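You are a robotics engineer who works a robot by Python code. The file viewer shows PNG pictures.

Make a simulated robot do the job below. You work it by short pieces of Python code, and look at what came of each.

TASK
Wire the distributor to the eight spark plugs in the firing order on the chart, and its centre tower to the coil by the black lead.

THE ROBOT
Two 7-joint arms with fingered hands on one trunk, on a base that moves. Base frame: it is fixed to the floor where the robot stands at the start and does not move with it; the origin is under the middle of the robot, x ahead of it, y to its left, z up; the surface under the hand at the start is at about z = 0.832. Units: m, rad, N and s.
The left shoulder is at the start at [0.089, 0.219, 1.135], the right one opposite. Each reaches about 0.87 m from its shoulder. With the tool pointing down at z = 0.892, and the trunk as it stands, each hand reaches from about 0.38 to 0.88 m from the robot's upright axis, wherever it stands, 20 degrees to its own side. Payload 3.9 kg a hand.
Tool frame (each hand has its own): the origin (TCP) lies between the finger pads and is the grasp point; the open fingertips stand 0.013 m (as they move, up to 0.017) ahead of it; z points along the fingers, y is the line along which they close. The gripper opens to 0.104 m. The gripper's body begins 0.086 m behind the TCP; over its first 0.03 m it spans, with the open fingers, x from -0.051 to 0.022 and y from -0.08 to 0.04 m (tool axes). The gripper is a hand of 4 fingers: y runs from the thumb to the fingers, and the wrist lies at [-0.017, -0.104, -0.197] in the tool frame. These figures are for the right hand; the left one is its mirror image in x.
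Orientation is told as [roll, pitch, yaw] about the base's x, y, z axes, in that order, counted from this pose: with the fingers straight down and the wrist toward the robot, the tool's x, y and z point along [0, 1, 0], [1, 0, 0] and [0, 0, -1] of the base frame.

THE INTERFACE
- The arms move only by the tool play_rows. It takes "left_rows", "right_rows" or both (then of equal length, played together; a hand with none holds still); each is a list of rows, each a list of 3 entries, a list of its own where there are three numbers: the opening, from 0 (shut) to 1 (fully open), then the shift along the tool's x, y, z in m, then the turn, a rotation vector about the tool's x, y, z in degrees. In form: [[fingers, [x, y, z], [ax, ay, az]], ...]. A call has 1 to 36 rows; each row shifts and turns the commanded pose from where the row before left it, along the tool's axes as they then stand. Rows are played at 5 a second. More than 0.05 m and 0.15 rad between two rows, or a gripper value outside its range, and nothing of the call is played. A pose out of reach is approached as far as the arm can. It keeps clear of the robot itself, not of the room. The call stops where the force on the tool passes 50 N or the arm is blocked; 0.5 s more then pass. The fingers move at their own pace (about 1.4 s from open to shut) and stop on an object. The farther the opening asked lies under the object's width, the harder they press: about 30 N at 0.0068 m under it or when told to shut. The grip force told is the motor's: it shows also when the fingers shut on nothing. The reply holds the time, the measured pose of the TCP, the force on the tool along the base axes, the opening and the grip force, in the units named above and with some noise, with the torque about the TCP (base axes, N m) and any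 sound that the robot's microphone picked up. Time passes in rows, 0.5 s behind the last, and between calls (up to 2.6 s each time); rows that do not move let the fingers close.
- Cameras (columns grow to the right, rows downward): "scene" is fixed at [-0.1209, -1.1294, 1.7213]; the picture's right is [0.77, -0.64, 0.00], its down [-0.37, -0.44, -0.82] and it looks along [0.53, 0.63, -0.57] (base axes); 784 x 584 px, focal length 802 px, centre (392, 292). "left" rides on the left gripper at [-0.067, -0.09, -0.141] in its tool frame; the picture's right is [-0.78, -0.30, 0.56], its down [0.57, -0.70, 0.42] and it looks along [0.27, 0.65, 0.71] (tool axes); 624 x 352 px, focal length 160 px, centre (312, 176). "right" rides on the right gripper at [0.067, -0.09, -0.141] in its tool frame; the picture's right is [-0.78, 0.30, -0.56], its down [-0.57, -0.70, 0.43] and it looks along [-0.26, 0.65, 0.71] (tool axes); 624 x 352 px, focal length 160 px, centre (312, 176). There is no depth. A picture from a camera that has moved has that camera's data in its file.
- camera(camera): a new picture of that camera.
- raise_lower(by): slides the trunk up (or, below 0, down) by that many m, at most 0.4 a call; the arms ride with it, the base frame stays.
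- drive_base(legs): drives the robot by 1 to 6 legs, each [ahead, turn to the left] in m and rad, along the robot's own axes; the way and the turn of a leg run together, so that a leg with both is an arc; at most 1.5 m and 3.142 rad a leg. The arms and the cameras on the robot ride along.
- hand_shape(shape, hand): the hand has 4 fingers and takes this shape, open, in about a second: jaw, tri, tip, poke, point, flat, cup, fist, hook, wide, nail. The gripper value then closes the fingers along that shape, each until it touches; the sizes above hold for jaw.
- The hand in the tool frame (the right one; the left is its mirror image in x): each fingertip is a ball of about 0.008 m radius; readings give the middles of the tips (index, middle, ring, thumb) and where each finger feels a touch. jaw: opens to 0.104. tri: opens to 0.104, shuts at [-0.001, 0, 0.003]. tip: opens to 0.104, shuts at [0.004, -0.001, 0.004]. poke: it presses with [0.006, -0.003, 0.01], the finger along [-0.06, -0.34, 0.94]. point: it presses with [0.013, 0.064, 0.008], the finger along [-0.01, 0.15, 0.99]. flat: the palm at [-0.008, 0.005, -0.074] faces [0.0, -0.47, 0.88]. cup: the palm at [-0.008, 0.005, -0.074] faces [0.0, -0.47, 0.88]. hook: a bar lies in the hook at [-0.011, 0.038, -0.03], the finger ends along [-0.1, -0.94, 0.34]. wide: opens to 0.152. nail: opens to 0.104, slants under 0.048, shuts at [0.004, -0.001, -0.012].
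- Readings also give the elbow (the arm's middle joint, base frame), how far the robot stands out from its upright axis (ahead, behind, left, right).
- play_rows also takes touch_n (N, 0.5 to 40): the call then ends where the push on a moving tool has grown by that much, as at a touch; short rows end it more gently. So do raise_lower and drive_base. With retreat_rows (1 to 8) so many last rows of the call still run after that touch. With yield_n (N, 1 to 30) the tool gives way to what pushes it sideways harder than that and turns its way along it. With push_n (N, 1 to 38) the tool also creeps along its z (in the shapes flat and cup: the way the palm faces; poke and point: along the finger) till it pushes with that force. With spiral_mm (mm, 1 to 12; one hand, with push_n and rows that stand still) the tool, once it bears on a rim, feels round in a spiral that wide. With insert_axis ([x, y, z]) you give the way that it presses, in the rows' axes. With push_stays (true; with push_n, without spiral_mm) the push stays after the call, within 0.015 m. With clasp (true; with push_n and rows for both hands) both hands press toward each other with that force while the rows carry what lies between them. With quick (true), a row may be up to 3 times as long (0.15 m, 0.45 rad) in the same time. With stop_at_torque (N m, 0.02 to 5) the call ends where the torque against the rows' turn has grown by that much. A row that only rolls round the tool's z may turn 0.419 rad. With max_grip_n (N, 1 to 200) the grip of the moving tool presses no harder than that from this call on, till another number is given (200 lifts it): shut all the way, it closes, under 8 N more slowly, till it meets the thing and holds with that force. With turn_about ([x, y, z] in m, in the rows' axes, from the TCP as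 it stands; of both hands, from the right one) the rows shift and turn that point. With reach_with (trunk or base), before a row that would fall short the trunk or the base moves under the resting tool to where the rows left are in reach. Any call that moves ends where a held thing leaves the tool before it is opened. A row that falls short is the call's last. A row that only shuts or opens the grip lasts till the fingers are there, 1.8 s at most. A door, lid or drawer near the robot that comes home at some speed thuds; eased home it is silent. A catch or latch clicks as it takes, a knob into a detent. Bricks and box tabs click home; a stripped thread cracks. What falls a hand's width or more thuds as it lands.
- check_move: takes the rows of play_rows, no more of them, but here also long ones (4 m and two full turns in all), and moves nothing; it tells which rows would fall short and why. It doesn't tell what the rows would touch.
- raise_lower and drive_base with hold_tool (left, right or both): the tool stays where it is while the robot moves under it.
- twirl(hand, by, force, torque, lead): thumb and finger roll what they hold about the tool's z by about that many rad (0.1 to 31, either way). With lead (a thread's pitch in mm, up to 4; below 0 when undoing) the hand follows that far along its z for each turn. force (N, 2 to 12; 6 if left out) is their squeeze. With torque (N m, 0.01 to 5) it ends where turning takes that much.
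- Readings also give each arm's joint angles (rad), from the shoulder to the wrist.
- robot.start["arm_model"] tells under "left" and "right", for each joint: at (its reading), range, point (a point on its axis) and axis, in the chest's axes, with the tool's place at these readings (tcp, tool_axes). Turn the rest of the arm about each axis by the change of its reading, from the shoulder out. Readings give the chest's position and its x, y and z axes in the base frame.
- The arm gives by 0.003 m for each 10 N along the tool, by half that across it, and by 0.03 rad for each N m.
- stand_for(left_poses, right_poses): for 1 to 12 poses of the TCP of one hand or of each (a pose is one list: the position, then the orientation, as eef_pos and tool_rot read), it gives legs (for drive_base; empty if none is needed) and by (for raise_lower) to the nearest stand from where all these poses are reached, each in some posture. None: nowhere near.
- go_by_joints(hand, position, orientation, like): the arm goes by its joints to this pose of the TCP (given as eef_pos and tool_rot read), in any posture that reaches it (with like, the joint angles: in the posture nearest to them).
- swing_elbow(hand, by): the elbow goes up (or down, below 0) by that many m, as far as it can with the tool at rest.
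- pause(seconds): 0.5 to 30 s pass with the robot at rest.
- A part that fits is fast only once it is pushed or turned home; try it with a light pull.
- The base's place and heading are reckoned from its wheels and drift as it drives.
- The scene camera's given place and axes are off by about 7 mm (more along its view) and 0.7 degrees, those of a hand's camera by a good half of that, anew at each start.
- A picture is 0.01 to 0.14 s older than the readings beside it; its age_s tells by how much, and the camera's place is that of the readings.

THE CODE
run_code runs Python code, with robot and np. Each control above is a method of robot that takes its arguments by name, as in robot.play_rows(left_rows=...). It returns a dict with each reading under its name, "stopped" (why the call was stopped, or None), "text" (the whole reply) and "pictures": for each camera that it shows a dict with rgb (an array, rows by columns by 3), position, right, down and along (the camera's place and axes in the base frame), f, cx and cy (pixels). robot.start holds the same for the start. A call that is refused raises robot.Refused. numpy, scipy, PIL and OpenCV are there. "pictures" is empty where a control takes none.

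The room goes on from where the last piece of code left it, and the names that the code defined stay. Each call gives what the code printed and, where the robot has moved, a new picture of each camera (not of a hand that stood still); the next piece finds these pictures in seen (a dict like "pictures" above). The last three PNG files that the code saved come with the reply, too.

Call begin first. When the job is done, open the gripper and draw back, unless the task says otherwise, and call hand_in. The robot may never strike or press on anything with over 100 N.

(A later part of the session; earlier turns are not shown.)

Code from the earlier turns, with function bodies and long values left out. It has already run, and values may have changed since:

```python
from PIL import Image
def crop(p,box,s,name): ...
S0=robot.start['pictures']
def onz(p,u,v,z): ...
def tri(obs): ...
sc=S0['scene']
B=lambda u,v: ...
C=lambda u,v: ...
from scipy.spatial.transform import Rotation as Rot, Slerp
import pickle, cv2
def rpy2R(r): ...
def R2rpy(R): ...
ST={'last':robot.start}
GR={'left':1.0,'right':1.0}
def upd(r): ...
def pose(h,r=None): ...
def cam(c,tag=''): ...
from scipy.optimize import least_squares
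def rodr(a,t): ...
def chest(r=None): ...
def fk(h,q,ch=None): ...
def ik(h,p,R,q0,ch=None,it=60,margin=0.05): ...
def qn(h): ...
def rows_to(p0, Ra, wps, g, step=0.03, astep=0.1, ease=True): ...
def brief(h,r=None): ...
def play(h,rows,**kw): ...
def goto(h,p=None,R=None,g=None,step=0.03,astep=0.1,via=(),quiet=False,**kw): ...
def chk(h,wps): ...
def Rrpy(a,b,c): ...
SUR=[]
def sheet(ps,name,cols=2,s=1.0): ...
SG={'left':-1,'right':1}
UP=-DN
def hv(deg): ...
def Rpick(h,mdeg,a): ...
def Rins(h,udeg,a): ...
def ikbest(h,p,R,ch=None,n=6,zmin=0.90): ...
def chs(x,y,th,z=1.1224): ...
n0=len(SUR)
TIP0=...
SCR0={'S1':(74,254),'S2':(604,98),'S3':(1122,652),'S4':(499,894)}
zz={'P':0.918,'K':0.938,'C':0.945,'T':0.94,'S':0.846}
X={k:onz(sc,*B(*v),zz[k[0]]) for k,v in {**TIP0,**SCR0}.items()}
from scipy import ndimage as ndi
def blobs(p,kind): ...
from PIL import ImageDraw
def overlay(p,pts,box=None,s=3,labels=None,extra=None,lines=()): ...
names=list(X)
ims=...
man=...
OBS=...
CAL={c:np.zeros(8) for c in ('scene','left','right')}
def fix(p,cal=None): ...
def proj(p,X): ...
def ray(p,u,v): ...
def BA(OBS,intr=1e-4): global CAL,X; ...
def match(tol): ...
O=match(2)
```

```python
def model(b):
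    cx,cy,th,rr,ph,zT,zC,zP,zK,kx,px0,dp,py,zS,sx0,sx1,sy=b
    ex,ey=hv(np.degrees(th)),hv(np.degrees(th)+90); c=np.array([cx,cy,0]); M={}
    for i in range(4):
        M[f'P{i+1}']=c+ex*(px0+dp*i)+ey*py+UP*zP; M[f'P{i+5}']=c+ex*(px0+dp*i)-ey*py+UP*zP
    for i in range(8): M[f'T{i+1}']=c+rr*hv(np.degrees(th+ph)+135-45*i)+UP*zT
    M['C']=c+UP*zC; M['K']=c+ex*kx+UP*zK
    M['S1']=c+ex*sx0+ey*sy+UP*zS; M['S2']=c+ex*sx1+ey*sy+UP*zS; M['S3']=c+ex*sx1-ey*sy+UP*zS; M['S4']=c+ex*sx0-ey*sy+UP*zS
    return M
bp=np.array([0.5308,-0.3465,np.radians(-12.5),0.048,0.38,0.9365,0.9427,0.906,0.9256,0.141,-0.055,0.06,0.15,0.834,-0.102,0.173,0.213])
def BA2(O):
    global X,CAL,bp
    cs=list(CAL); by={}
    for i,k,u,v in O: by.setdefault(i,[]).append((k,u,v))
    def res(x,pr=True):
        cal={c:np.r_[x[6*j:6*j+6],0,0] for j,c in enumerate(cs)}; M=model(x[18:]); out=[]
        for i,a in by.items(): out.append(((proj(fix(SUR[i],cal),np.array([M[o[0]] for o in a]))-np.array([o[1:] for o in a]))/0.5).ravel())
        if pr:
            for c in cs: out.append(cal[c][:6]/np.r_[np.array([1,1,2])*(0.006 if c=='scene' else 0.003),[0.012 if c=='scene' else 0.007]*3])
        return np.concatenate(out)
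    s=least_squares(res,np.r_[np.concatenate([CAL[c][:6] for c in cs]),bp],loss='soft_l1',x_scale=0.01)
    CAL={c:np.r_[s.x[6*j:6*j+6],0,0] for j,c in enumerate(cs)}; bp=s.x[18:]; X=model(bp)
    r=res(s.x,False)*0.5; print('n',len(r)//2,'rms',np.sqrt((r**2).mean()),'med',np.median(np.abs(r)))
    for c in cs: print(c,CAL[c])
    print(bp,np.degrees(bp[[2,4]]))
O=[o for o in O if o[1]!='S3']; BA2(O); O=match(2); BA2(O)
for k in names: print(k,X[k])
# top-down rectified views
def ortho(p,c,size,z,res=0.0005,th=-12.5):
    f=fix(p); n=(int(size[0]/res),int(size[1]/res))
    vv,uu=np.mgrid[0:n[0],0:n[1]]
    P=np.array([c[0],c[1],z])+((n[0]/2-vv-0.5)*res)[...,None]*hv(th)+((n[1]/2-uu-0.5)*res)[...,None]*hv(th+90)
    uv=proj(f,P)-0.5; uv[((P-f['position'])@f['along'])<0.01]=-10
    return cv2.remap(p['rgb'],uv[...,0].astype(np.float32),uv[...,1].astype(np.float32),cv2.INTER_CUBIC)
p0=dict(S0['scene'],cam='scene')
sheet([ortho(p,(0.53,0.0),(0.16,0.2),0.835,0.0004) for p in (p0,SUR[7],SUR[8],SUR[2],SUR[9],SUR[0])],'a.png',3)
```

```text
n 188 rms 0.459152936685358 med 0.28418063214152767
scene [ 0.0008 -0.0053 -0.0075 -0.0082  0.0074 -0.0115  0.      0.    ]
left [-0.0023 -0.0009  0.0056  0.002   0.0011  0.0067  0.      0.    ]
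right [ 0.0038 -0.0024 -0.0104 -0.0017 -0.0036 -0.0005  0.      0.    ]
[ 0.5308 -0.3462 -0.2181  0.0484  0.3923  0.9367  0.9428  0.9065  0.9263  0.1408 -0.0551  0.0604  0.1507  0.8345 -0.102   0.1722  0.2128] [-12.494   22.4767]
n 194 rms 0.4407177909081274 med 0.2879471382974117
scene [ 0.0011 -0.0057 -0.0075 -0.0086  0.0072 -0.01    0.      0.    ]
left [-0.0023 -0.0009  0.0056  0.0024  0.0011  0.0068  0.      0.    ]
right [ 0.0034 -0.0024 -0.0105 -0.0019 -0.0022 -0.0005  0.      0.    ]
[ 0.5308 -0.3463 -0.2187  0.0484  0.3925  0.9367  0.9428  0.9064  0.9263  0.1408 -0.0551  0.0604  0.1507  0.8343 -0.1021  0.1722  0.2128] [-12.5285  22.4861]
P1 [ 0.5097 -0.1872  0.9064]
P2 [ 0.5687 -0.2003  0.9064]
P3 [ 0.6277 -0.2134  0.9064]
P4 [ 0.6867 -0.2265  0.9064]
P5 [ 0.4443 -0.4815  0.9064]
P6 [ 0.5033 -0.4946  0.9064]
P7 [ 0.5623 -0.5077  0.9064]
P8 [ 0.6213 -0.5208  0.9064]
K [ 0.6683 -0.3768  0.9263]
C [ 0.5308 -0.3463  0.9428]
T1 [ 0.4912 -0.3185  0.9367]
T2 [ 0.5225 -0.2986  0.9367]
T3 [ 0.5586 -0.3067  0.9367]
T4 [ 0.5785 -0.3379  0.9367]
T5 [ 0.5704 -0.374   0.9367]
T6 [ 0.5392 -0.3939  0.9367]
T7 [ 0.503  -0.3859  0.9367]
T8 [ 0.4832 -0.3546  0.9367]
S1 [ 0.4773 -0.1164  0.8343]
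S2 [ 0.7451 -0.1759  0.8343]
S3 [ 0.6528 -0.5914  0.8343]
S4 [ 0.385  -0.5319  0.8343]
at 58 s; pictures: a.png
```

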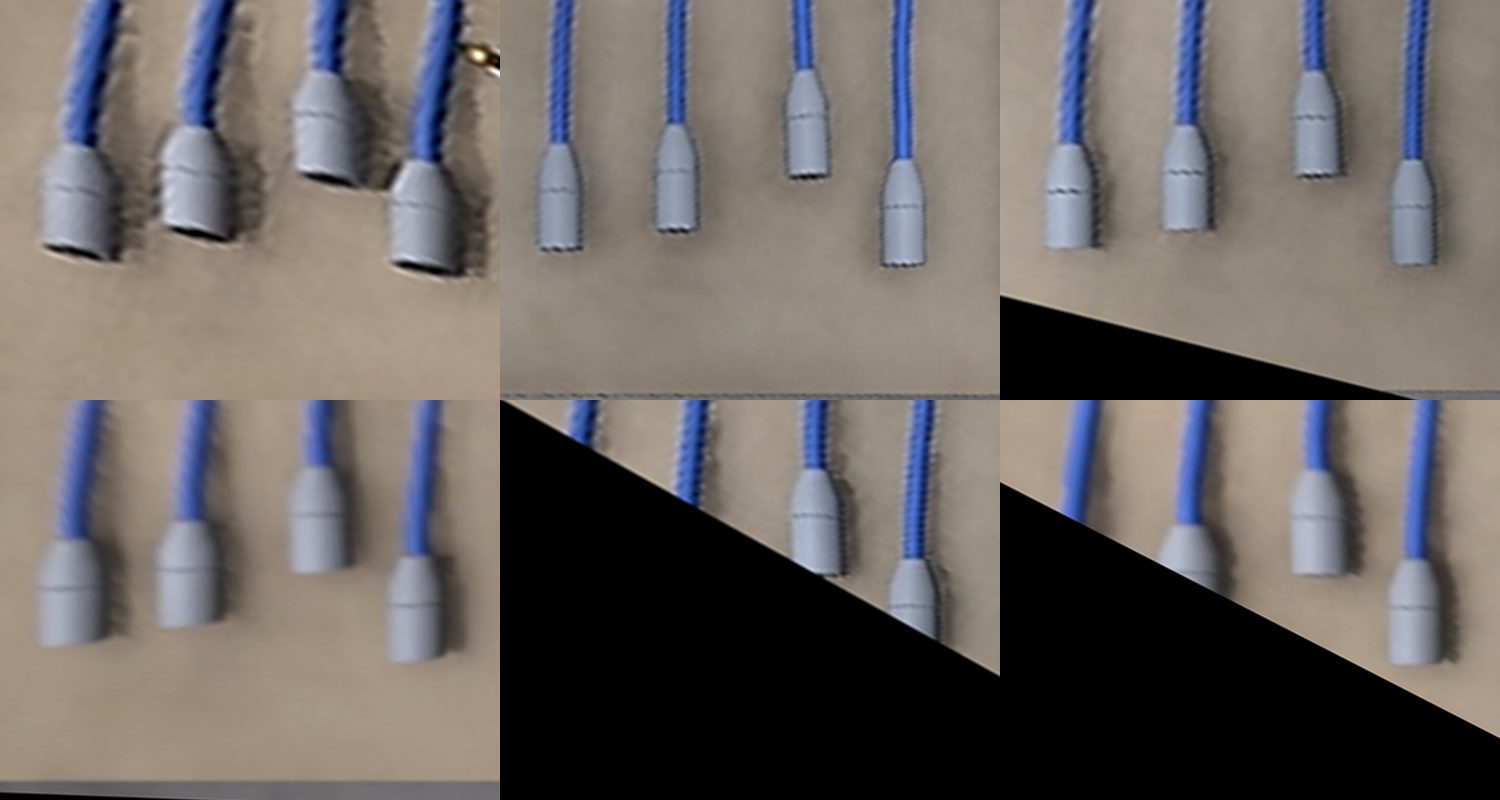

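```python
goto('left',np.array([0.58,0.10,1.12]),Rrpy(0,0,-10),quiet=True)
goto('left',np.array([0.60,0.42,1.10]),Rrpy(0,0,-10))
goto('right',np.array([0.55,-0.35,1.10]),Rrpy(0,0,15),quiet=True)
goto('right',np.array([0.60,0.115,0.98]),Rrpy(0,0,60),g=0.05)
goto('right',np.array([0.60,0.115,0.87]))
r=goto('right',np.array([0.60,0.115,0.82]),step=0.002,touch_n=2)
print(r['text'])
```

```text
left p=[0.6038, 0.4189, 1.1001] rpy=[  0.4  -0.2 -10.3] F=[-0.2, 0.1, 0.4] w=0.035 gf=0.1 q=[1.011, 1.653, -0.663, 1.714, 1.66, -1.204, 0.213] stop=None 
right p=[0.6023, 0.1165, 0.9802] rpy=[ 0.6 -0.1 60.1] F=[0.2, 0.0, -0.2] w=0.0045 gf=0.1 q=[1.342, 0.524, -1.012, 1.562, 1.295, -1.145, 0.215] stop=None 
right p=[0.6006, 0.1126, 0.8705] rpy=[ 0.5 -0.1 60. ] F=[-0.1, -0.6, 1.3] w=0.0045 gf=0.0 q=[1.189, 0.494, -1.134, 1.543, 1.155, -0.974, 0.208] stop=None 
right p=[0.5996, 0.1165, 0.8323] rpy=[ 0.5 -0.1 60. ] F=[0.0, 0.1, 1.1] w=0.0045 gf=0.1 q=[1.143, 0.459, -1.168, 1.497, 1.11, -0.922, 0.194] stop=stopped in row 22 (right hand): the force on the tool changed by as much as was asked; the commanded pose now lies on the row's line, as far along as the tool got {'right_touch': [None, None, None, [0.0038, -0.0151, 0.0126]], 'stopped in row 22 (right hand)': "the force on the tool changed by as much as was asked; the commanded pose now lies on the row's line, as far along as the tool got"}
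t: 77.3
left_eef_pos: [0.6018, 0.4201, 1.1003]
left_tool_rot: [0.007, -0.002, -0.179]
left_force: [0.3, -0.3, 0.6]
left_ft_torque: [0.01, 0.01, 0.03]
left_grip_width: 0.035
left_finger_force: 0.0
left_shape: tip
left_fingertips: [[-0.0082, 0.0253, 0.0041], [0.0113, -0.0043, -0.0459], [0.03, -0.0065, -0.0541], [-0.0001, -0.0281, 0.0028]]
left_joint angles: [1.005, 1.658, -0.663, 1.721, 1.66, -1.199, 0.216]
left_elbow: [0.168, 0.4909, 1.1939]
right_eef_pos: [0.5996, 0.1165, 0.8323]
right_tool_rot: [0.009, -0.002, 1.047]
right_force: [0.0, 0.1, 1.1]
right_ft_torque: [0.03, -0.02, -0.01]
right_grip_width: 0.0045
right_finger_force: 0.1
right_shape: tip
right_fingertips: [[0.0077, 0.0084, 0.0036], [-0.0109, -0.005, -0.0457], [-0.0301, -0.0071, -0.0542], [0.0003, -0.0109, 0.003]]
right_touch: [-, -, -, [0.0038, -0.0151, 0.0126]]
right_joint angles: [1.143, 0.459, -1.168, 1.497, 1.11, -0.922, 0.194]
right_elbow: [0.3578, -0.2743, 1.0344]
right joints allow a turn about the tool's z of: [2.094, -1.047]
trunk travel left (down, up): [-0.577, 0.363]
robot x, y, heading: [0.0028, 0.0013, -0.001]
stands out: [0.659, 0.235, 0.56, 0.336]
chest position: [-0.0007, -0.0002, 1.1232]
chest axes: [[1.0, 0.0, 0.0], [0.0, 1.0, -0.0002], [0.0, 0.0002, 1.0]]
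stopped in row 22 (right hand): the force on the tool changed by as much as was asked; the commanded pose now lies on the row's line, as far along as the tool got
at 77 s; pictures: scene, right, left
```

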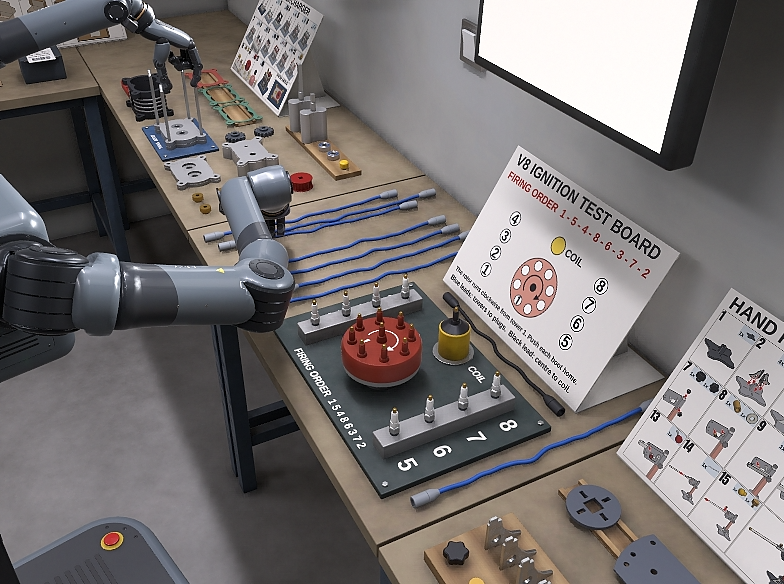

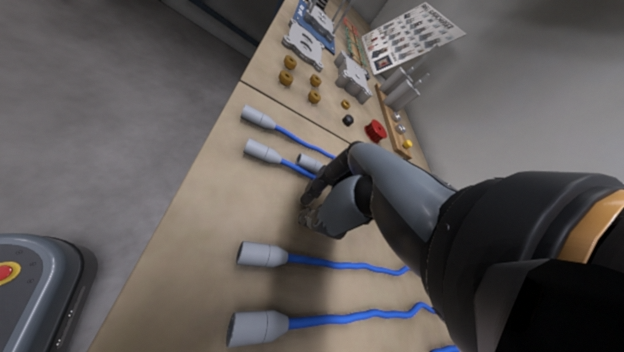

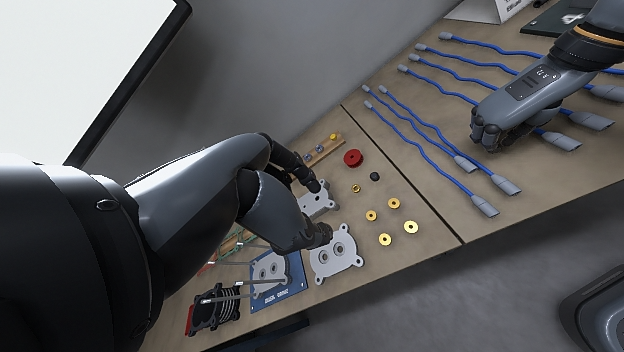

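```python
ZT=0.8197
STILL=lambda h,n=1:[[float(GR[h]),[0,0,0],[0,0,0]]]*n
def goto(h,p=None,R=None,g=None,step=0.03,astep=0.1,via=(),quiet=False,exact=False,**kw):
    p0,Ra=pose(h)
    if g is not None: GR[h]=g
    p=p0 if p is None else np.array(p,float); R=Ra if R is None else R
    rows=rows_to(p0,Ra,list(via)+[(p,R)],GR[h],step,astep)+STILL(h,2)
    r=play(h,rows,**kw)
    if exact and not r['stopped']:
        for _ in range(2):
            p0,Ra=pose(h); e=np.linalg.norm(p-p0); ea=np.linalg.norm(Rot.from_matrix(Ra.T@R).as_rotvec())
            if (e<0.0004 and ea<0.004) or e>0.008 or ea>0.06: break
            r=play(h,rows_to(p0,Ra,[(p,R)],GR[h])+STILL(h,2))
    if not quiet or r['stopped']: brief(h)
    return r
def brief(h,r=None):
    r=r or ST['last']
    s=f"{h} p={r[h+'_eef_pos']} rpy={np.degrees(r[h+'_tool_rot']).round(1)} F={r.get(h+'_mean force',r[h+'_force'])} w={r[h+'_grip_width']} gf={r[h+'_finger_force']} q={np.round(r[h+'_joint angles'],2).tolist()}"
    if r['stopped']: s+=' STOP:'+str(r['stopped'])[:110]
    ex={k:v for k,v in r.items() if k not in robot.start and 'mean force' not in k and 'allow a turn' not in k and not k.startswith('stopped') and (not k.startswith(('left','right')) or k.startswith(h))}
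    print(s,ex if ex else '')
goto('right',np.array([0.60,0.115,0.89]))
upd(robot.raise_lower(by=0.10)); brief('right')
Rp=Rpick('right',167.5,38)
print(chk('right',[(np.array([0.60,0.115,0.93]),Rp),(np.array([0.60,0.115,0.83]),Rp)]))
goto('right',np.array([0.60,0.115,0.93]),Rp,g=0.17)
goto('right',np.array([0.60,0.115,0.86]),Rp,exact=True)
r=goto('right',np.array([0.60,0.115,0.82]),Rp,step=0.002,touch_n=2)
print(r['right_fingertips'],r['right_elbow'])
```

```text
right p=[0.5985, 0.1129, 0.8912] rpy=[ 0.5 -0.2 60. ] F=[-0.49, 0.17, -0.2] w=0.0051 gf=0.1 q=[1.21, 0.5, -1.1, 1.56, 1.17, -1.02, 0.21] 
right p=[0.6001, 0.1139, 0.9899] rpy=[ 0.5 -0.1 60. ] F=[1.1, -0.6, 1.1] w=0.0051 gf=0.1 q=[1.21, 0.5, -1.11, 1.56, 1.18, -1.01, 0.21] 
right hand would fall short: row 1, 2 (row 1: the arm is stretched; short by 0.01 m and 0.122 rad; no clear posture reaches the last pose from here; it does with the base 0.1 m ahead and 0.0 to the left and the trunk moved by -0.15; with reach_with the robot looks for a place from which the rows are in reach)
right fingertips at the last pose, as now bent (base frame): [[0.594, 0.125, 0.832], [0.636, 0.102, 0.86], [0.655, 0.095, 0.855], [0.597, 0.104, 0.828]]
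right p=[0.5994, 0.113, 0.9403] rpy=[32.   0.7 74.9] F=[0.5, 0.8, -0.3] w=0.0168 gf=0.0 q=[1.37, -0.0, -0.65, 0.36, 1.66, -1.42, -0.67] {'right hand out of reach, approached as far as the arm can': 'row 8 (row 8: the arm is stretched; short by 0.006 m and 0.07 rad)'}
right p=[0.5983, 0.1122, 0.9373] rpy=[32.   0.7 74.8] F=[-0.9, 1.0, 1.0] w=0.0168 gf=0.1 q=[1.37, -0.0, -0.65, 0.36, 1.66, -1.42, -0.67] {'right hand out of reach, approached as far as the arm can': 'row 1 (row 1: the arm is stretched; short by 0.011 m and 0.017 rad)'}
right p=[0.5853, 0.1092, 0.9019] rpy=[33.1  0.9 74.8] F=[-0.2, 0.5, 0.2] w=0.0168 gf=0.0 q=[1.28, -0.03, -0.58, 0.37, 1.56, -1.41, -0.71] {'right hand out of reach, approached as far as the arm can': 'row 4 (row 4: the arm is stretched; short by 0.003 m and 0.0 rad)'}
[[0.0079, 0.0156, 0.0035], [-0.0109, -0.005, -0.0457], [-0.0301, -0.0071, -0.0542], [-0.0004, -0.0173, 0.0033]] [0.3551, -0.1322, 1.1617]
at 89 s; pictures: scene, right, left
```

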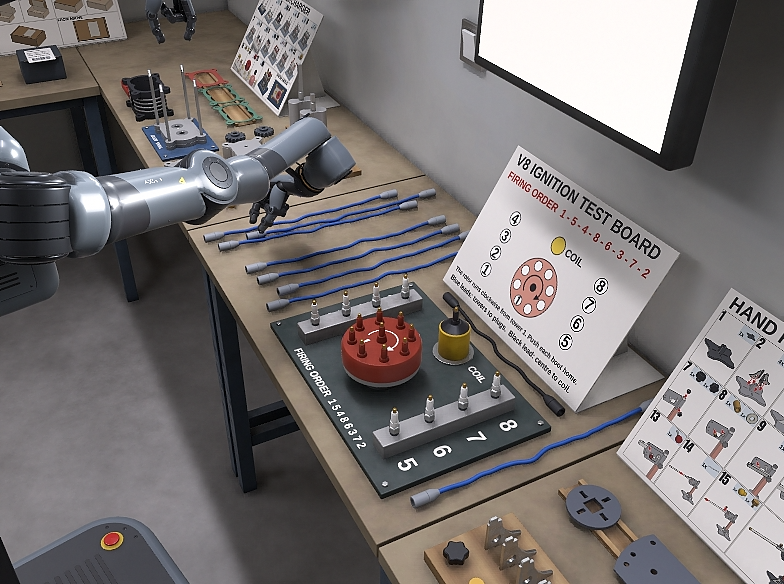

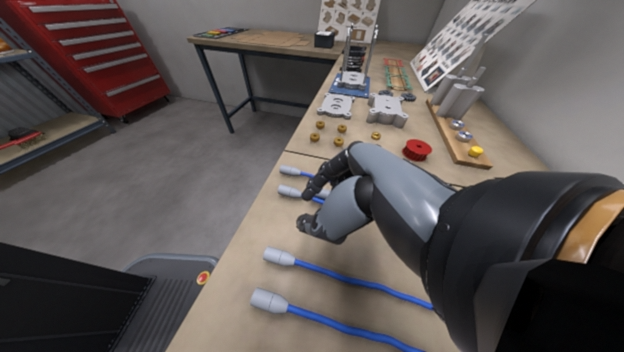

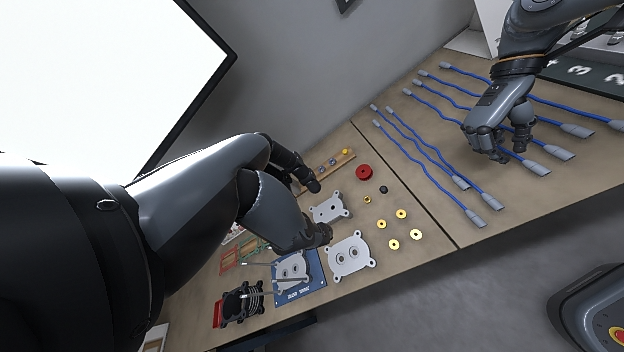

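```python
class Abort(Exception): pass
_goto=goto
def goto(h,p=None,R=None,g=None,via=(),check=True,**kw):
    p0,Ra=pose(h); p=p0 if p is None else np.array(p,float); R=Ra if R is None else R
    if check and (np.linalg.norm(p-p0)>0.012 or len(via) or np.linalg.norm(Rot.from_matrix(Ra.T@R).as_rotvec())>0.1):
        t=chk(h,list(via)+[(p,R)])
        if 'every row' not in t: print(t.split('\n')[0]); raise Abort('reach')
    return _goto(h,p,R,g,via=via,**kw)
# pinch frame G in tool coordinates
def Gf(h):
    s=SG[h]; y=np.array([s*0.008,0.033,0.0]); y/=np.linalg.norm(y); z=np.array([0,0,1.]); 
    return np.array([s*0.004,-0.0008,0.0035]),np.c_[np.cross(y,z),y,z]
def g2t(h,p,RG):
    o,Q=Gf(h); R=RG@Q.T; return np.array(p)-R@o,R
def gpose(h,r=None):
    p,R=pose(h,r); o,Q=Gf(h); return p+R@o,R@Q
goto('right',np.array([0.54,0.10,1.03]))
upd(robot.raise_lower(by=-0.10)); brief('right')
for a in (30,38,45):
    print(a,chk('right',[g2t('right',[0.53,0.14,0.88],Rpick('right',167.5,a)),g2t('right',[0.53,0.14,0.825],Rpick('right',167.5,a))]).split('\n')[0])
for a in (30,38,45):
    RG=Rpick('right',167.5,a)
    goto('right',*g2t('right',[0.53,0.14,0.86],RG),exact=True)
    r=goto('right',*g2t('right',[0.53,0.14,0.82],RG),step=0.002,touch_n=2)
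    print(a,'pinch height',gpose('right')[0][2]-ZT,r.get('right_touch'))
    goto('right',*g2t('right',[0.53,0.14,0.86],RG),quiet=True)
```

```text
right p=[0.5378, 0.099, 1.0306] rpy=[33.2  1.  74.9] F=[-0.18, -0.15, 0.62] w=0.0168 gf=0.0 q=[1.05, 0.28, -0.59, 1.3, 1.58, -1.53, -0.14] 
right p=[0.5392, 0.0997, 0.9298] rpy=[33.2  1.  75.1] F=[0.3, -0.1, -0.1] w=0.0168 gf=0.0 q=[1.05, 0.28, -0.58, 1.3, 1.58, -1.53, -0.14] 
30 every row is in reach
38 every row is in reach
45 every row is in reach
right p=[0.5363, 0.139, 0.8614] rpy=[29.4  6.3 65.5] F=[0.21, 0.36, 0.32] w=0.0168 gf=0.0 q=[1.0, 0.21, -0.73, 1.3, 1.37, -1.36, 0.02] 
right p=[0.536, 0.1386, 0.8312] rpy=[29.1  6.7 65.5] F=[0.4, 0.2, 0.6] w=0.0169 gf=0.1 q=[0.97, 0.19, -0.75, 1.25, 1.35, -1.33, -0.03] STOP:stopped in row 18 (right hand): the force on the tool changed by as much as was asked; the commanded pose now  {'right_touch': [[0.0027, 0.0175, 0.0123], None, None, None]}
30 pinch height 0.010488697236492373 [[0.0027, 0.0175, 0.0123], None, None, None]
right p=[0.5344, 0.1407, 0.8605] rpy=[37.3  8.1 66.7] F=[-0.06, 0.11, 0.34] w=0.0186 gf=0.1 q=[1.04, 0.17, -0.7, 1.15, 1.48, -1.41, -0.02] 
right p=[0.5347, 0.1406, 0.8309] rpy=[37.3  8.3 66.7] F=[0.4, 0.5, 1.2] w=0.0185 gf=0.1 q=[1.01, 0.14, -0.71, 1.09, 1.46, -1.38, -0.08] STOP:stopped in row 18 (right hand): the force on the tool changed by as much as was asked; the commanded pose now  {'right_touch': [None, None, None, [-0.0067, -0.0195, 0.0125]]}
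38 pinch height 0.0109582858494357 [None, None, None, [-0.0067, -0.0195, 0.0125]]
right p=[0.5354, 0.1386, 0.8584] rpy=[44.1  9.2 68.2] F=[-0.42, 0.0, 0.03] w=0.0186 gf=0.0 q=[1.08, 0.11, -0.64, 0.97, 1.55, -1.47, -0.08] 
right p=[0.5345, 0.1384, 0.8305] rpy=[44.2  9.7 67.7] F=[-0.1, 0.3, 0.9] w=0.0186 gf=0.1 q=[1.06, 0.09, -0.66, 0.91, 1.54, -1.44, -0.13] STOP:stopped in row 17 (right hand): the force on the tool changed by as much as was asked; the commanded pose now  {'right_touch': [None, None, [-0.0384, 0.0267, -0.0283], None]}
45 pinch height 0.011208512120402303 [None, None, [-0.0384, 0.0267, -0.0283], None]
at 114 s; pictures: scene, right, left
```

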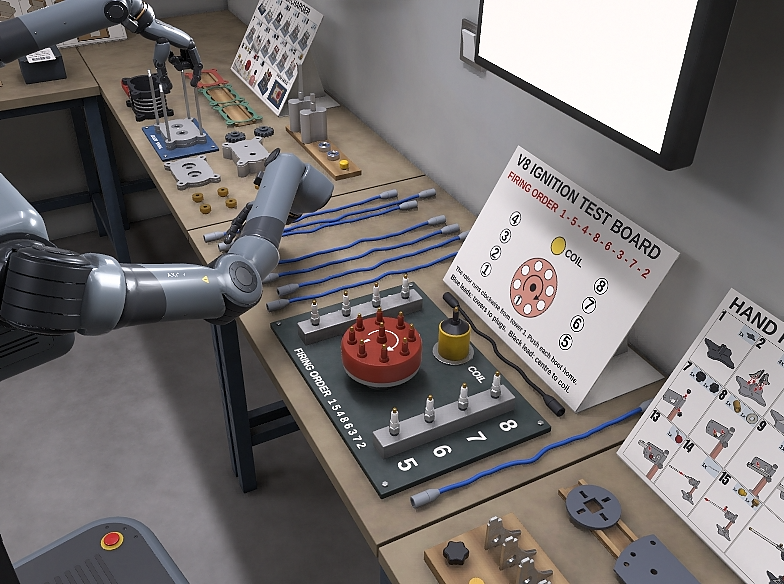

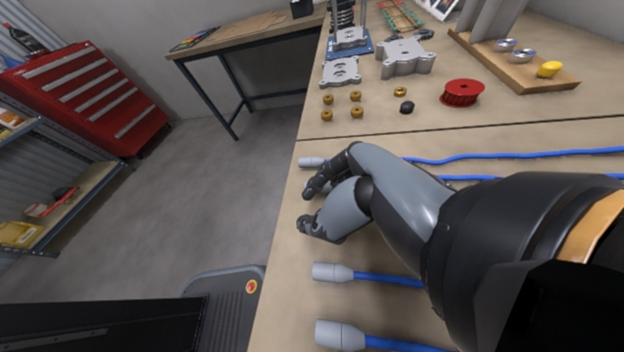

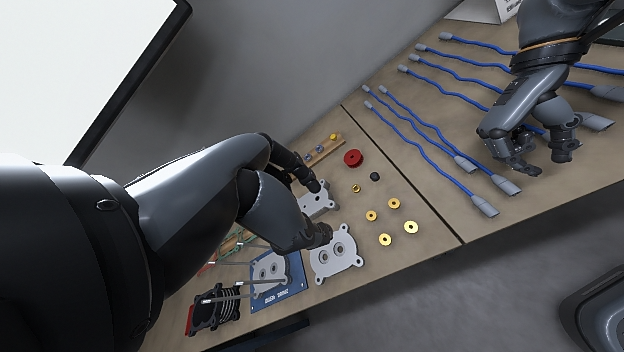

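```python
from scipy.spatial import ConvexHull
BOOT=dict(r=0.0087,l1=0.028,L=0.042,r2=0.0047)
def perp(d):
    a=np.cross(d,[0,0,1.]) if abs(d[2])<0.9 else np.cross(d,[1.,0,0]); a/=np.linalg.norm(a); return a,np.cross(d,a)
def boot_local(B_=None):
    b=B_ or BOOT; t=np.linspace(0,2*np.pi,32,endpoint=False)
    return np.vstack([np.c_[np.full(32,s),r*np.cos(t),r*np.sin(t)] for s,r in ((0,b['r']),(b['l1'],b['r']),(b['L'],b['r2']))])
def boot_pts(M,d,loc,ref=None):
    if ref is None: a,b=perp(d)
    else: a=ref-d*(ref@d); a/=np.linalg.norm(a); b=np.cross(d,a)
    return M+loc@np.array([d,a,b])
def boot_hull(f,M,d):
    loc=boot_local(); uv=proj(f,boot_pts(M,d,loc)); v=ConvexHull(uv).vertices; return loc[v],uv[v]
def boot_lines(f,M,d):
    _,uv=boot_hull(f,M,d); m=proj(f,boot_pts(M,d,boot_local()[:32]))
    return [(np.vstack([uv,uv[:1]]),(0,255,0)),(np.vstack([m,m[:1]]),(255,255,0))]
def edge_meas(f,M,d,rg,mask=None,thr=5):
    loc,uv=boot_hull(f,M,d); L2=np.roll(loc,-1,0); U2=np.roll(uv,-1,0); ln=np.linalg.norm(U2-uv,axis=1); cs=np.r_[0,np.cumsum(ln)]
    s=np.arange(0.3,cs[-1],1.0); i=np.searchsorted(cs,s)-1; t=((s-cs[i])/ln[i])[:,None]
    P=uv[i]*(1-t)+U2[i]*t; Lc=loc[i]*(1-t)+L2[i]*t; T=(U2-uv)[i]/ln[i][:,None]; N=np.c_[T[:,1],-T[:,0]]
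    if 'sm' not in f: f['sm']=cv2.GaussianBlur(f['rgb'].astype(np.float32),(0,0),0.6)
    o=np.arange(-rg-1,rg+1.01,0.25); S=P[:,None]+N[:,None]*o[None,:,None]-0.5
    v=cv2.remap(f['sm'],S[...,0].astype(np.float32),S[...,1].astype(np.float32),cv2.INTER_CUBIC)
    g=(v[:,4:]-v[:,:-4]); gl=g.mean(2); gc=g[...,2]-g[...,0]; G=np.sqrt(gl**2*0.5+gc**2*3); oo=o[2:-2]
    j=(G*np.exp(-0.5*(oo/rg)**2)).argmax(1); k=np.arange(len(j))
    ok=(G[k,j]>thr)&(j>0)&(j<len(oo)-1)&(P[:,0]>2)&(P[:,1]>2)&(P[:,0]<f['rgb'].shape[1]-2)&(P[:,1]<f['rgb'].shape[0]-2)
    if mask is not None: ok&=~mask[np.clip(P[:,1].astype(int),0,mask.shape[0]-1),np.clip(P[:,0].astype(int),0,mask.shape[1]-1)]
    return Lc[ok],(P+N*oo[j][:,None])[ok],N[ok]
def fit_boot(ps,M,d,flat=True,zfree=False,rgs=(4,3,2,1.5,1.5),masks=None,smax=1,prior=None):
    fs=[fix(p) for p in ps]; M=np.array(M,float); d=np.array(d,float)/np.linalg.norm(d); M0,d0=M.copy(),d.copy()
    for rg in rgs:
        E=[edge_meas(f,M,d,rg,masks[i] if masks else None) for i,f in enumerate(fs)]; a,b=perp(d)
        E=[tuple(x[e[0][:,0]<=smax] for x in e) for e in E]
        def un(x):
            dd=d+a*x[3]+(0 if flat else b*x[4]); dd/=np.linalg.norm(dd)
            return M+x[:3]*[1,1,1 if (zfree or not flat) else 0]-(dd-d)*0.02,dd
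        def res(x):
            MM,dd=un(x); out=[((proj(f,boot_pts(MM,dd,l,a))-q)*n).sum(1)/0.4 for f,(l,q,n) in zip(fs,E) if len(l)]
            out+=[x[:3]/0.02,x[3:]/0.5]
            if prior: out.append(prior(MM,dd))
            return np.concatenate(out)
        s=least_squares(res,np.zeros(5),loss='cauchy',x_scale=[0.001]*3+[0.03]*2); M,d=un(s.x)
    return M,d
def show_boot(ps,M,d,name='a.png',size=0.045,px=450,cols=3,extra=None):
    ims=[]
    for p in ps:
        f=fix(p); c=M+d*0.02; uv=proj(f,c); hw=int(max(14,size*f['f']/((c-f['position'])@f['along'])))
        u0,v0=int(uv[0])-hw,int(uv[1])-hw
        im=overlay(f,[] if extra is None else proj(f,np.array(extra)),(u0,v0,u0+2*hw,v0+2*hw),px/(2*hw)+1e-9,lines=boot_lines(f,M,d)); ims.append(cv2.resize(im,(px,px)))
    if name: sheet(ims,name,min(cols,len(ims)))
    return ims
def o2w(c,size,res,u,v,z,th=-12.5):
    return np.array([c[0],c[1],z])+(size[0]/2-v*res)*hv(th)+(size[1]/2-u*res)*hv(th+90)
ZB=ZT+0.0087
ps=[SUR[7],SUR[8],SUR[2],SUR[0],p0]
M=o2w((0.53,0),(0.16,0.2),0.0004,402,264,ZB)
M,d=fit_boot(ps,M,hv(-12.5),zfree=True); print(M,np.degrees(np.arctan2(d[1],d[0])))
show_boot(ps,M,d)
MA,dA=M,d
```

```text
[ 0.4913 -0.056   0.8305] -11.029641980781435
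at 114 s; pictures: a.png
```

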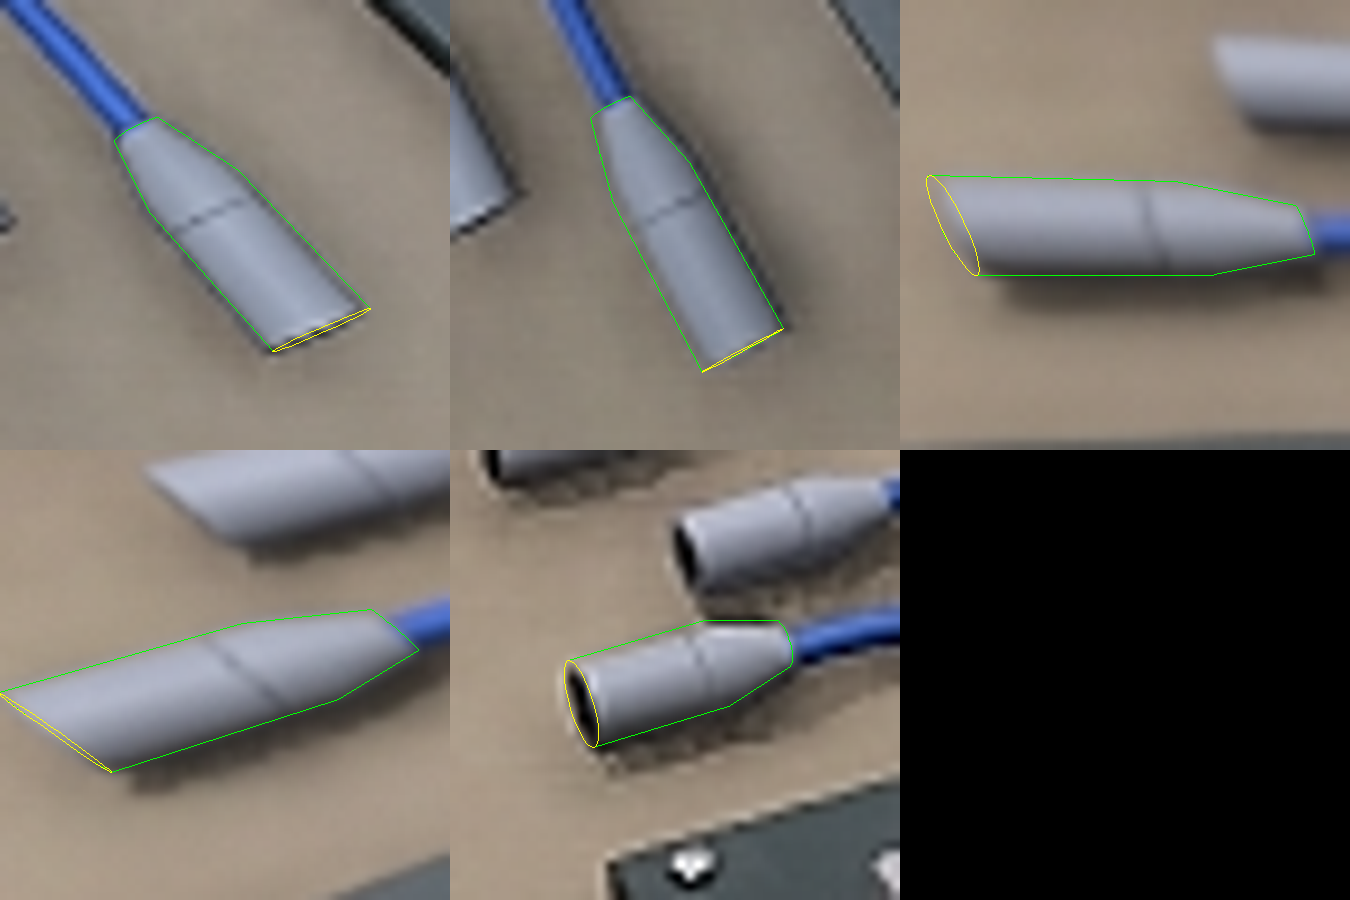

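```python
ZB=0.8300
ps=[SUR[7],SUR[8],SUR[2],p0]
M,d=fit_boot(ps,o2w((0.53,0),(0.16,0.2),0.0004,60,248,ZB),hv(-12.5),zfree=True); print(M,np.degrees(np.arctan2(d[1],d[0])))
def ang(v): return np.degrees(np.arctan2(v[1],v[0]))
A_=40
RG=Rpick('right',ang(-d),A_); pg=M+d*0.020; pg[2]=ZT+0.0105
goto('right',*g2t('right',[0.53,0.14,0.89],RG),g=0.30,quiet=True)
goto('right',*g2t('right',pg+[0,0,0.045],RG),exact=True)
pr=cam('right'); pl=cam('left')
M2,d2=fit_boot([pr,pl],M,d); print(M2,ang(d2))
show_boot([pr,pl],M2,d2)
```

```text
[0.5287 0.0797 0.8285] -10.138751793030867
right p=[0.5523, 0.0766, 0.8743] rpy=[39.1  8.7 69.4] F=[0.3, 0.09, -0.07] w=0.0305 gf=0.1 q=[1.03, 0.24, -0.6, 1.12, 1.53, -1.55, -0.12] 
[0.5272 0.0731 0.8285] -1.2882760220458538
at 118 s; pictures: scene, right, a.png
```

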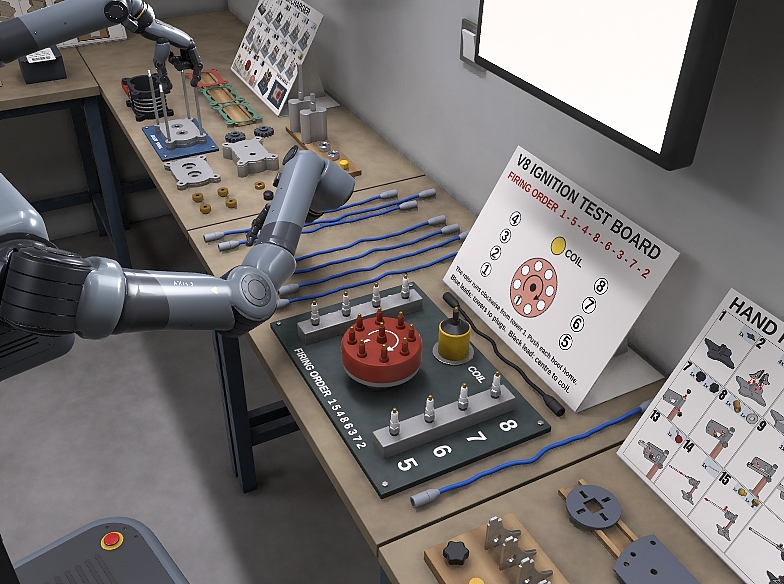

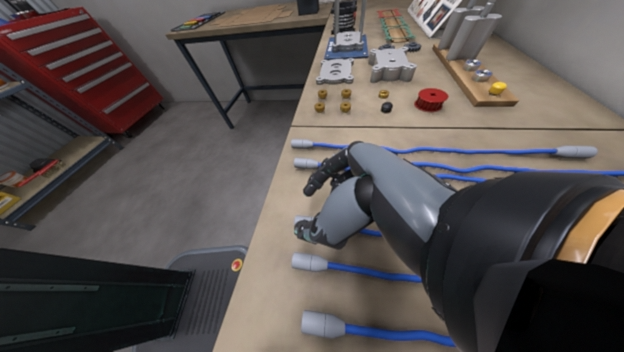

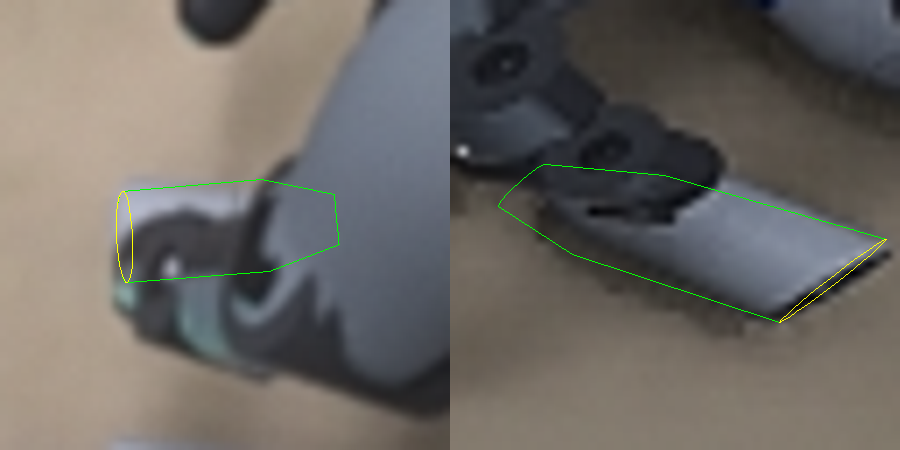

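```python
goto('right',*g2t('right',pg+[0,0,0.008],RG),exact=True,step=0.01)
r=goto('right',*g2t('right',pg+[0,0,-0.004],RG),step=0.002,touch_n=2)
print('pinch',gpose('right')[0]-[0,0,ZT],r['right_fingertips'])
a1=cam('right'); b1=cam('left')
GR['right']=0.0
r=play('right',STILL('right',1)+STILL('right',3),max_grip_n=20); brief('right'); print(r['right_fingertips'])
a2=cam('right'); b2=cam('left')
p,R=pose('right'); r=goto('right',p+[0,0,0.04],R,step=0.008); print(r['right_fingertips'])
a3=cam('right'); b3=cam('left')
def zoomG(ps,h='right',size=0.05,px=450,name='a.png',cols=3):
    ims=[]
    for p in ps:
        f=fix(p); o,Q=Gf(h); pp,RR=p[h+'_pose']; c=pp+RR@o; uv=proj(f,c); hw=int(max(14,size*f['f']/((c-f['position'])@f['along'])))
        u0,v0=int(uv[0])-hw,int(uv[1])-hw
        ims.append(cv2.resize(overlay(f,[uv],(u0,v0,u0+2*hw,v0+2*hw),px/(2*hw)),(px,px)))
    if name: sheet(ims,name,min(cols,len(ims)))
    return ims
zoomG([a1,a2,a3,b1,b2,b3]);
```

```text
right p=[0.553, 0.0745, 0.838] rpy=[39.2  8.5 69.5] F=[-0.13, 0.29, -0.31] w=0.0305 gf=0.0 q=[1.01, 0.22, -0.62, 1.05, 1.52, -1.52, -0.2] 
right p=[0.5547, 0.0749, 0.8315] rpy=[39.2  8.5 69.4] F=[1.2, 0.0, 0.7] w=0.0299 gf=0.0 q=[1.01, 0.2, -0.62, 1.01, 1.51, -1.51, -0.22] STOP:stopped in row 7 (right hand): the force on the tool changed by as much as was asked; the commanded pose now l {'right_touch': [[0.0042, 0.0232, 0.0126], None, None, None]}
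pinch [0.5494 0.076  0.0117] [[0.0082, 0.022, 0.0043], [-0.0109, -0.005, -0.0457], [-0.0301, -0.0071, -0.0542], [-0.0001, -0.0234, 0.0031]]
right p=[0.5545, 0.0751, 0.8323] rpy=[39.2  8.5 69.4] F=[-0.72, -0.08, 1.65] w=0.012 gf=19.7 q=[1.01, 0.2, -0.62, 1.02, 1.51, -1.51, -0.21] {'right_touch': [[0.005, 0.0079, 0.0032], None, None, [-0.0031, -0.0104, 0.0035]]}
[[0.0079, 0.0107, 0.0031], [-0.0108, -0.0029, -0.0581], [-0.0295, -0.0053, -0.0644], [-0.0031, -0.0144, 0.0023]]
right p=[0.5543, 0.0756, 0.8698] rpy=[39.2  8.5 69.4] F=[0.02, -0.16, -0.37] w=0.0116 gf=19.9 q=[1.03, 0.23, -0.59, 1.09, 1.52, -1.56, -0.14] {'right_touch': [[0.0036, 0.0076, 0.0042], None, None, [-0.0043, -0.0072, 0.0021]]}
[[0.0081, 0.0106, 0.003], [-0.0114, -0.0013, -0.0577], [-0.0295, -0.0053, -0.0644], [-0.0062, -0.0112, 0.0012]]
at 127 s; pictures: scene, right, a.png
```

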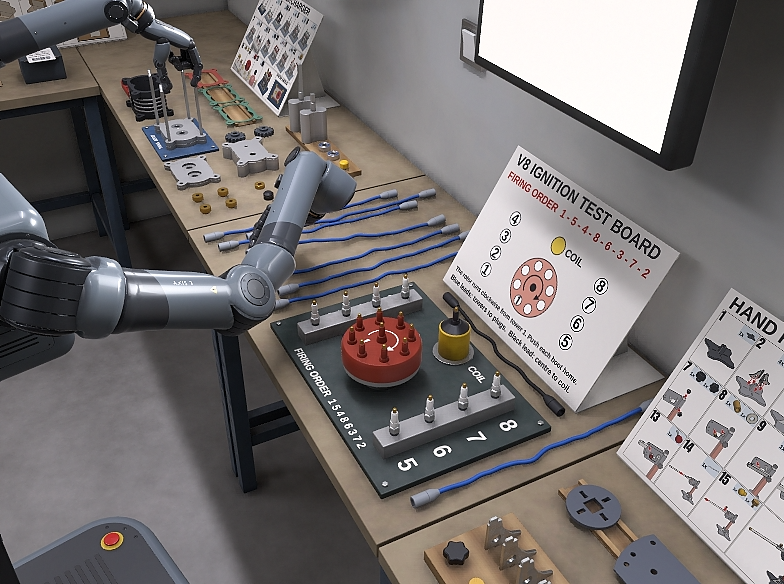

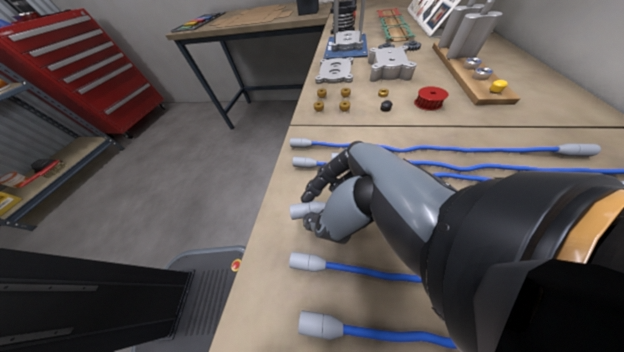

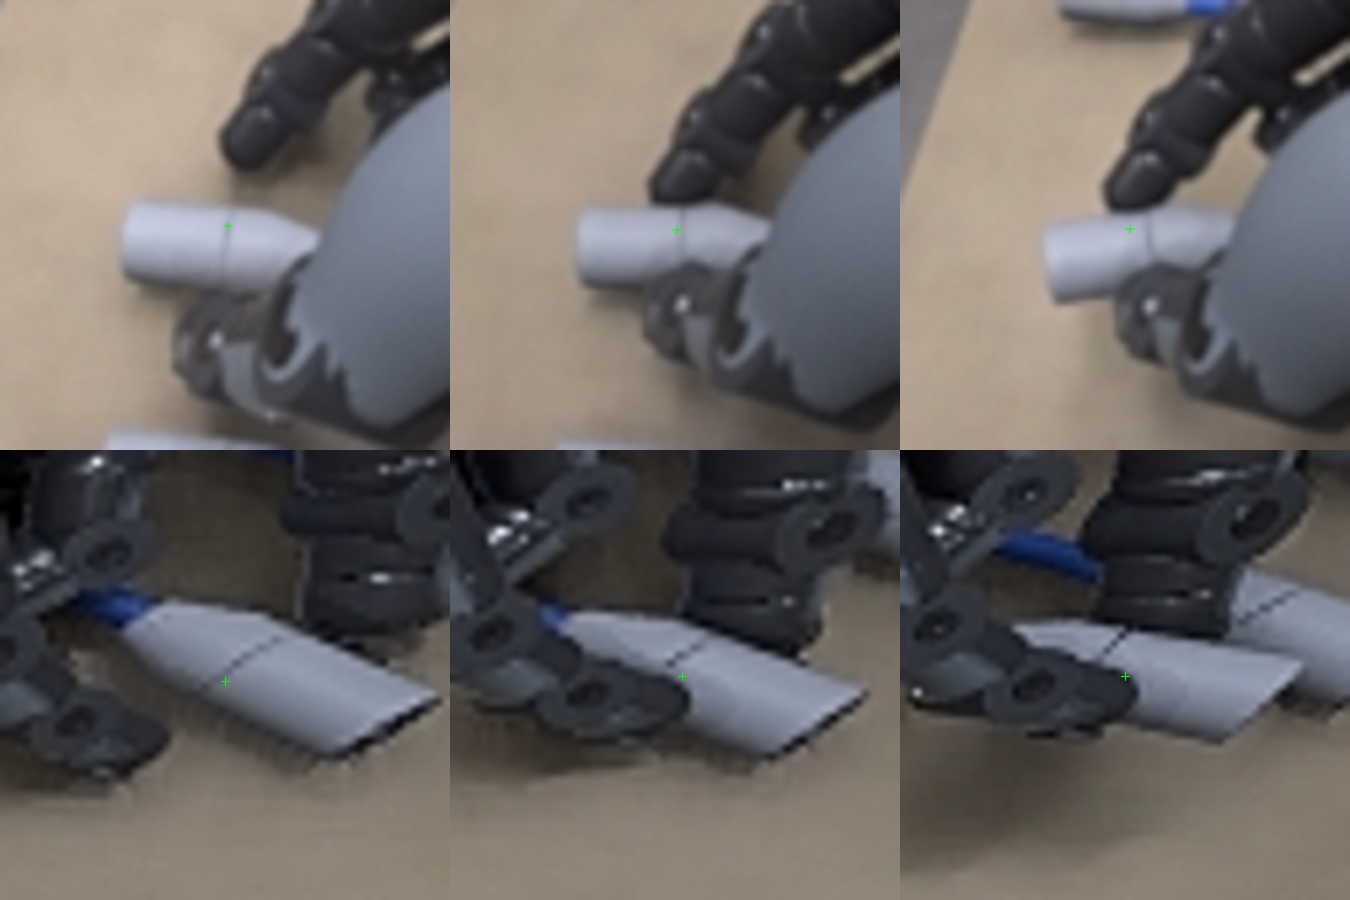

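```python
for i in range(3):
    r=upd(robot.pause(seconds=3)); print(r['right_fingertips'][0],r['right_fingertips'][3],r['right_touch'],r['right_grip_width'],r['right_finger_force'])
a4=cam('right'); b4=cam('left')
pg_,RG_=gpose('right')
dg=-(RG_@np.array([np.cos(np.radians(A_)),0,np.sin(np.radians(A_))]))
dg=Rot.from_euler('z',15,degrees=True).apply(dg)
M2,d2=fit_boot([a4,b4],pg_-dg*0.02,dg,flat=False,smax=0.016,rgs=(3,3,2,1.5,1.5))
p,R=pose('right'); print('in tool',R.T@(M2-p),R.T@d2,'world',d2,ang(d2))
show_boot([a4,b4],M2,d2);
crop(b4,(430,40,624,200),5,'b.png')
```

```text
[0.0081, 0.0106, 0.003] [-0.0062, -0.0112, 0.0012] [[0.0047, 0.0077, 0.004], None, None, [-0.0035, -0.007, 0.0021]] 0.0116 20.2
[0.0081, 0.0106, 0.003] [-0.0062, -0.0112, 0.0012] [[0.0038, 0.0079, 0.0035], None, None, [-0.0038, -0.0071, 0.0027]] 0.0116 20.1
[0.0081, 0.0106, 0.003] [-0.0062, -0.0112, 0.0012] [[0.0039, 0.0078, 0.0042], None, None, [-0.0051, -0.0074, 0.0022]] 0.0116 20.2
in tool [ 0.0121 -0.0106  0.0177] [-0.6577  0.4046 -0.6354] world [0.9978 0.0642 0.015 ] 3.6819123740151576
at 136 s; pictures: scene, a.png, b.png
```

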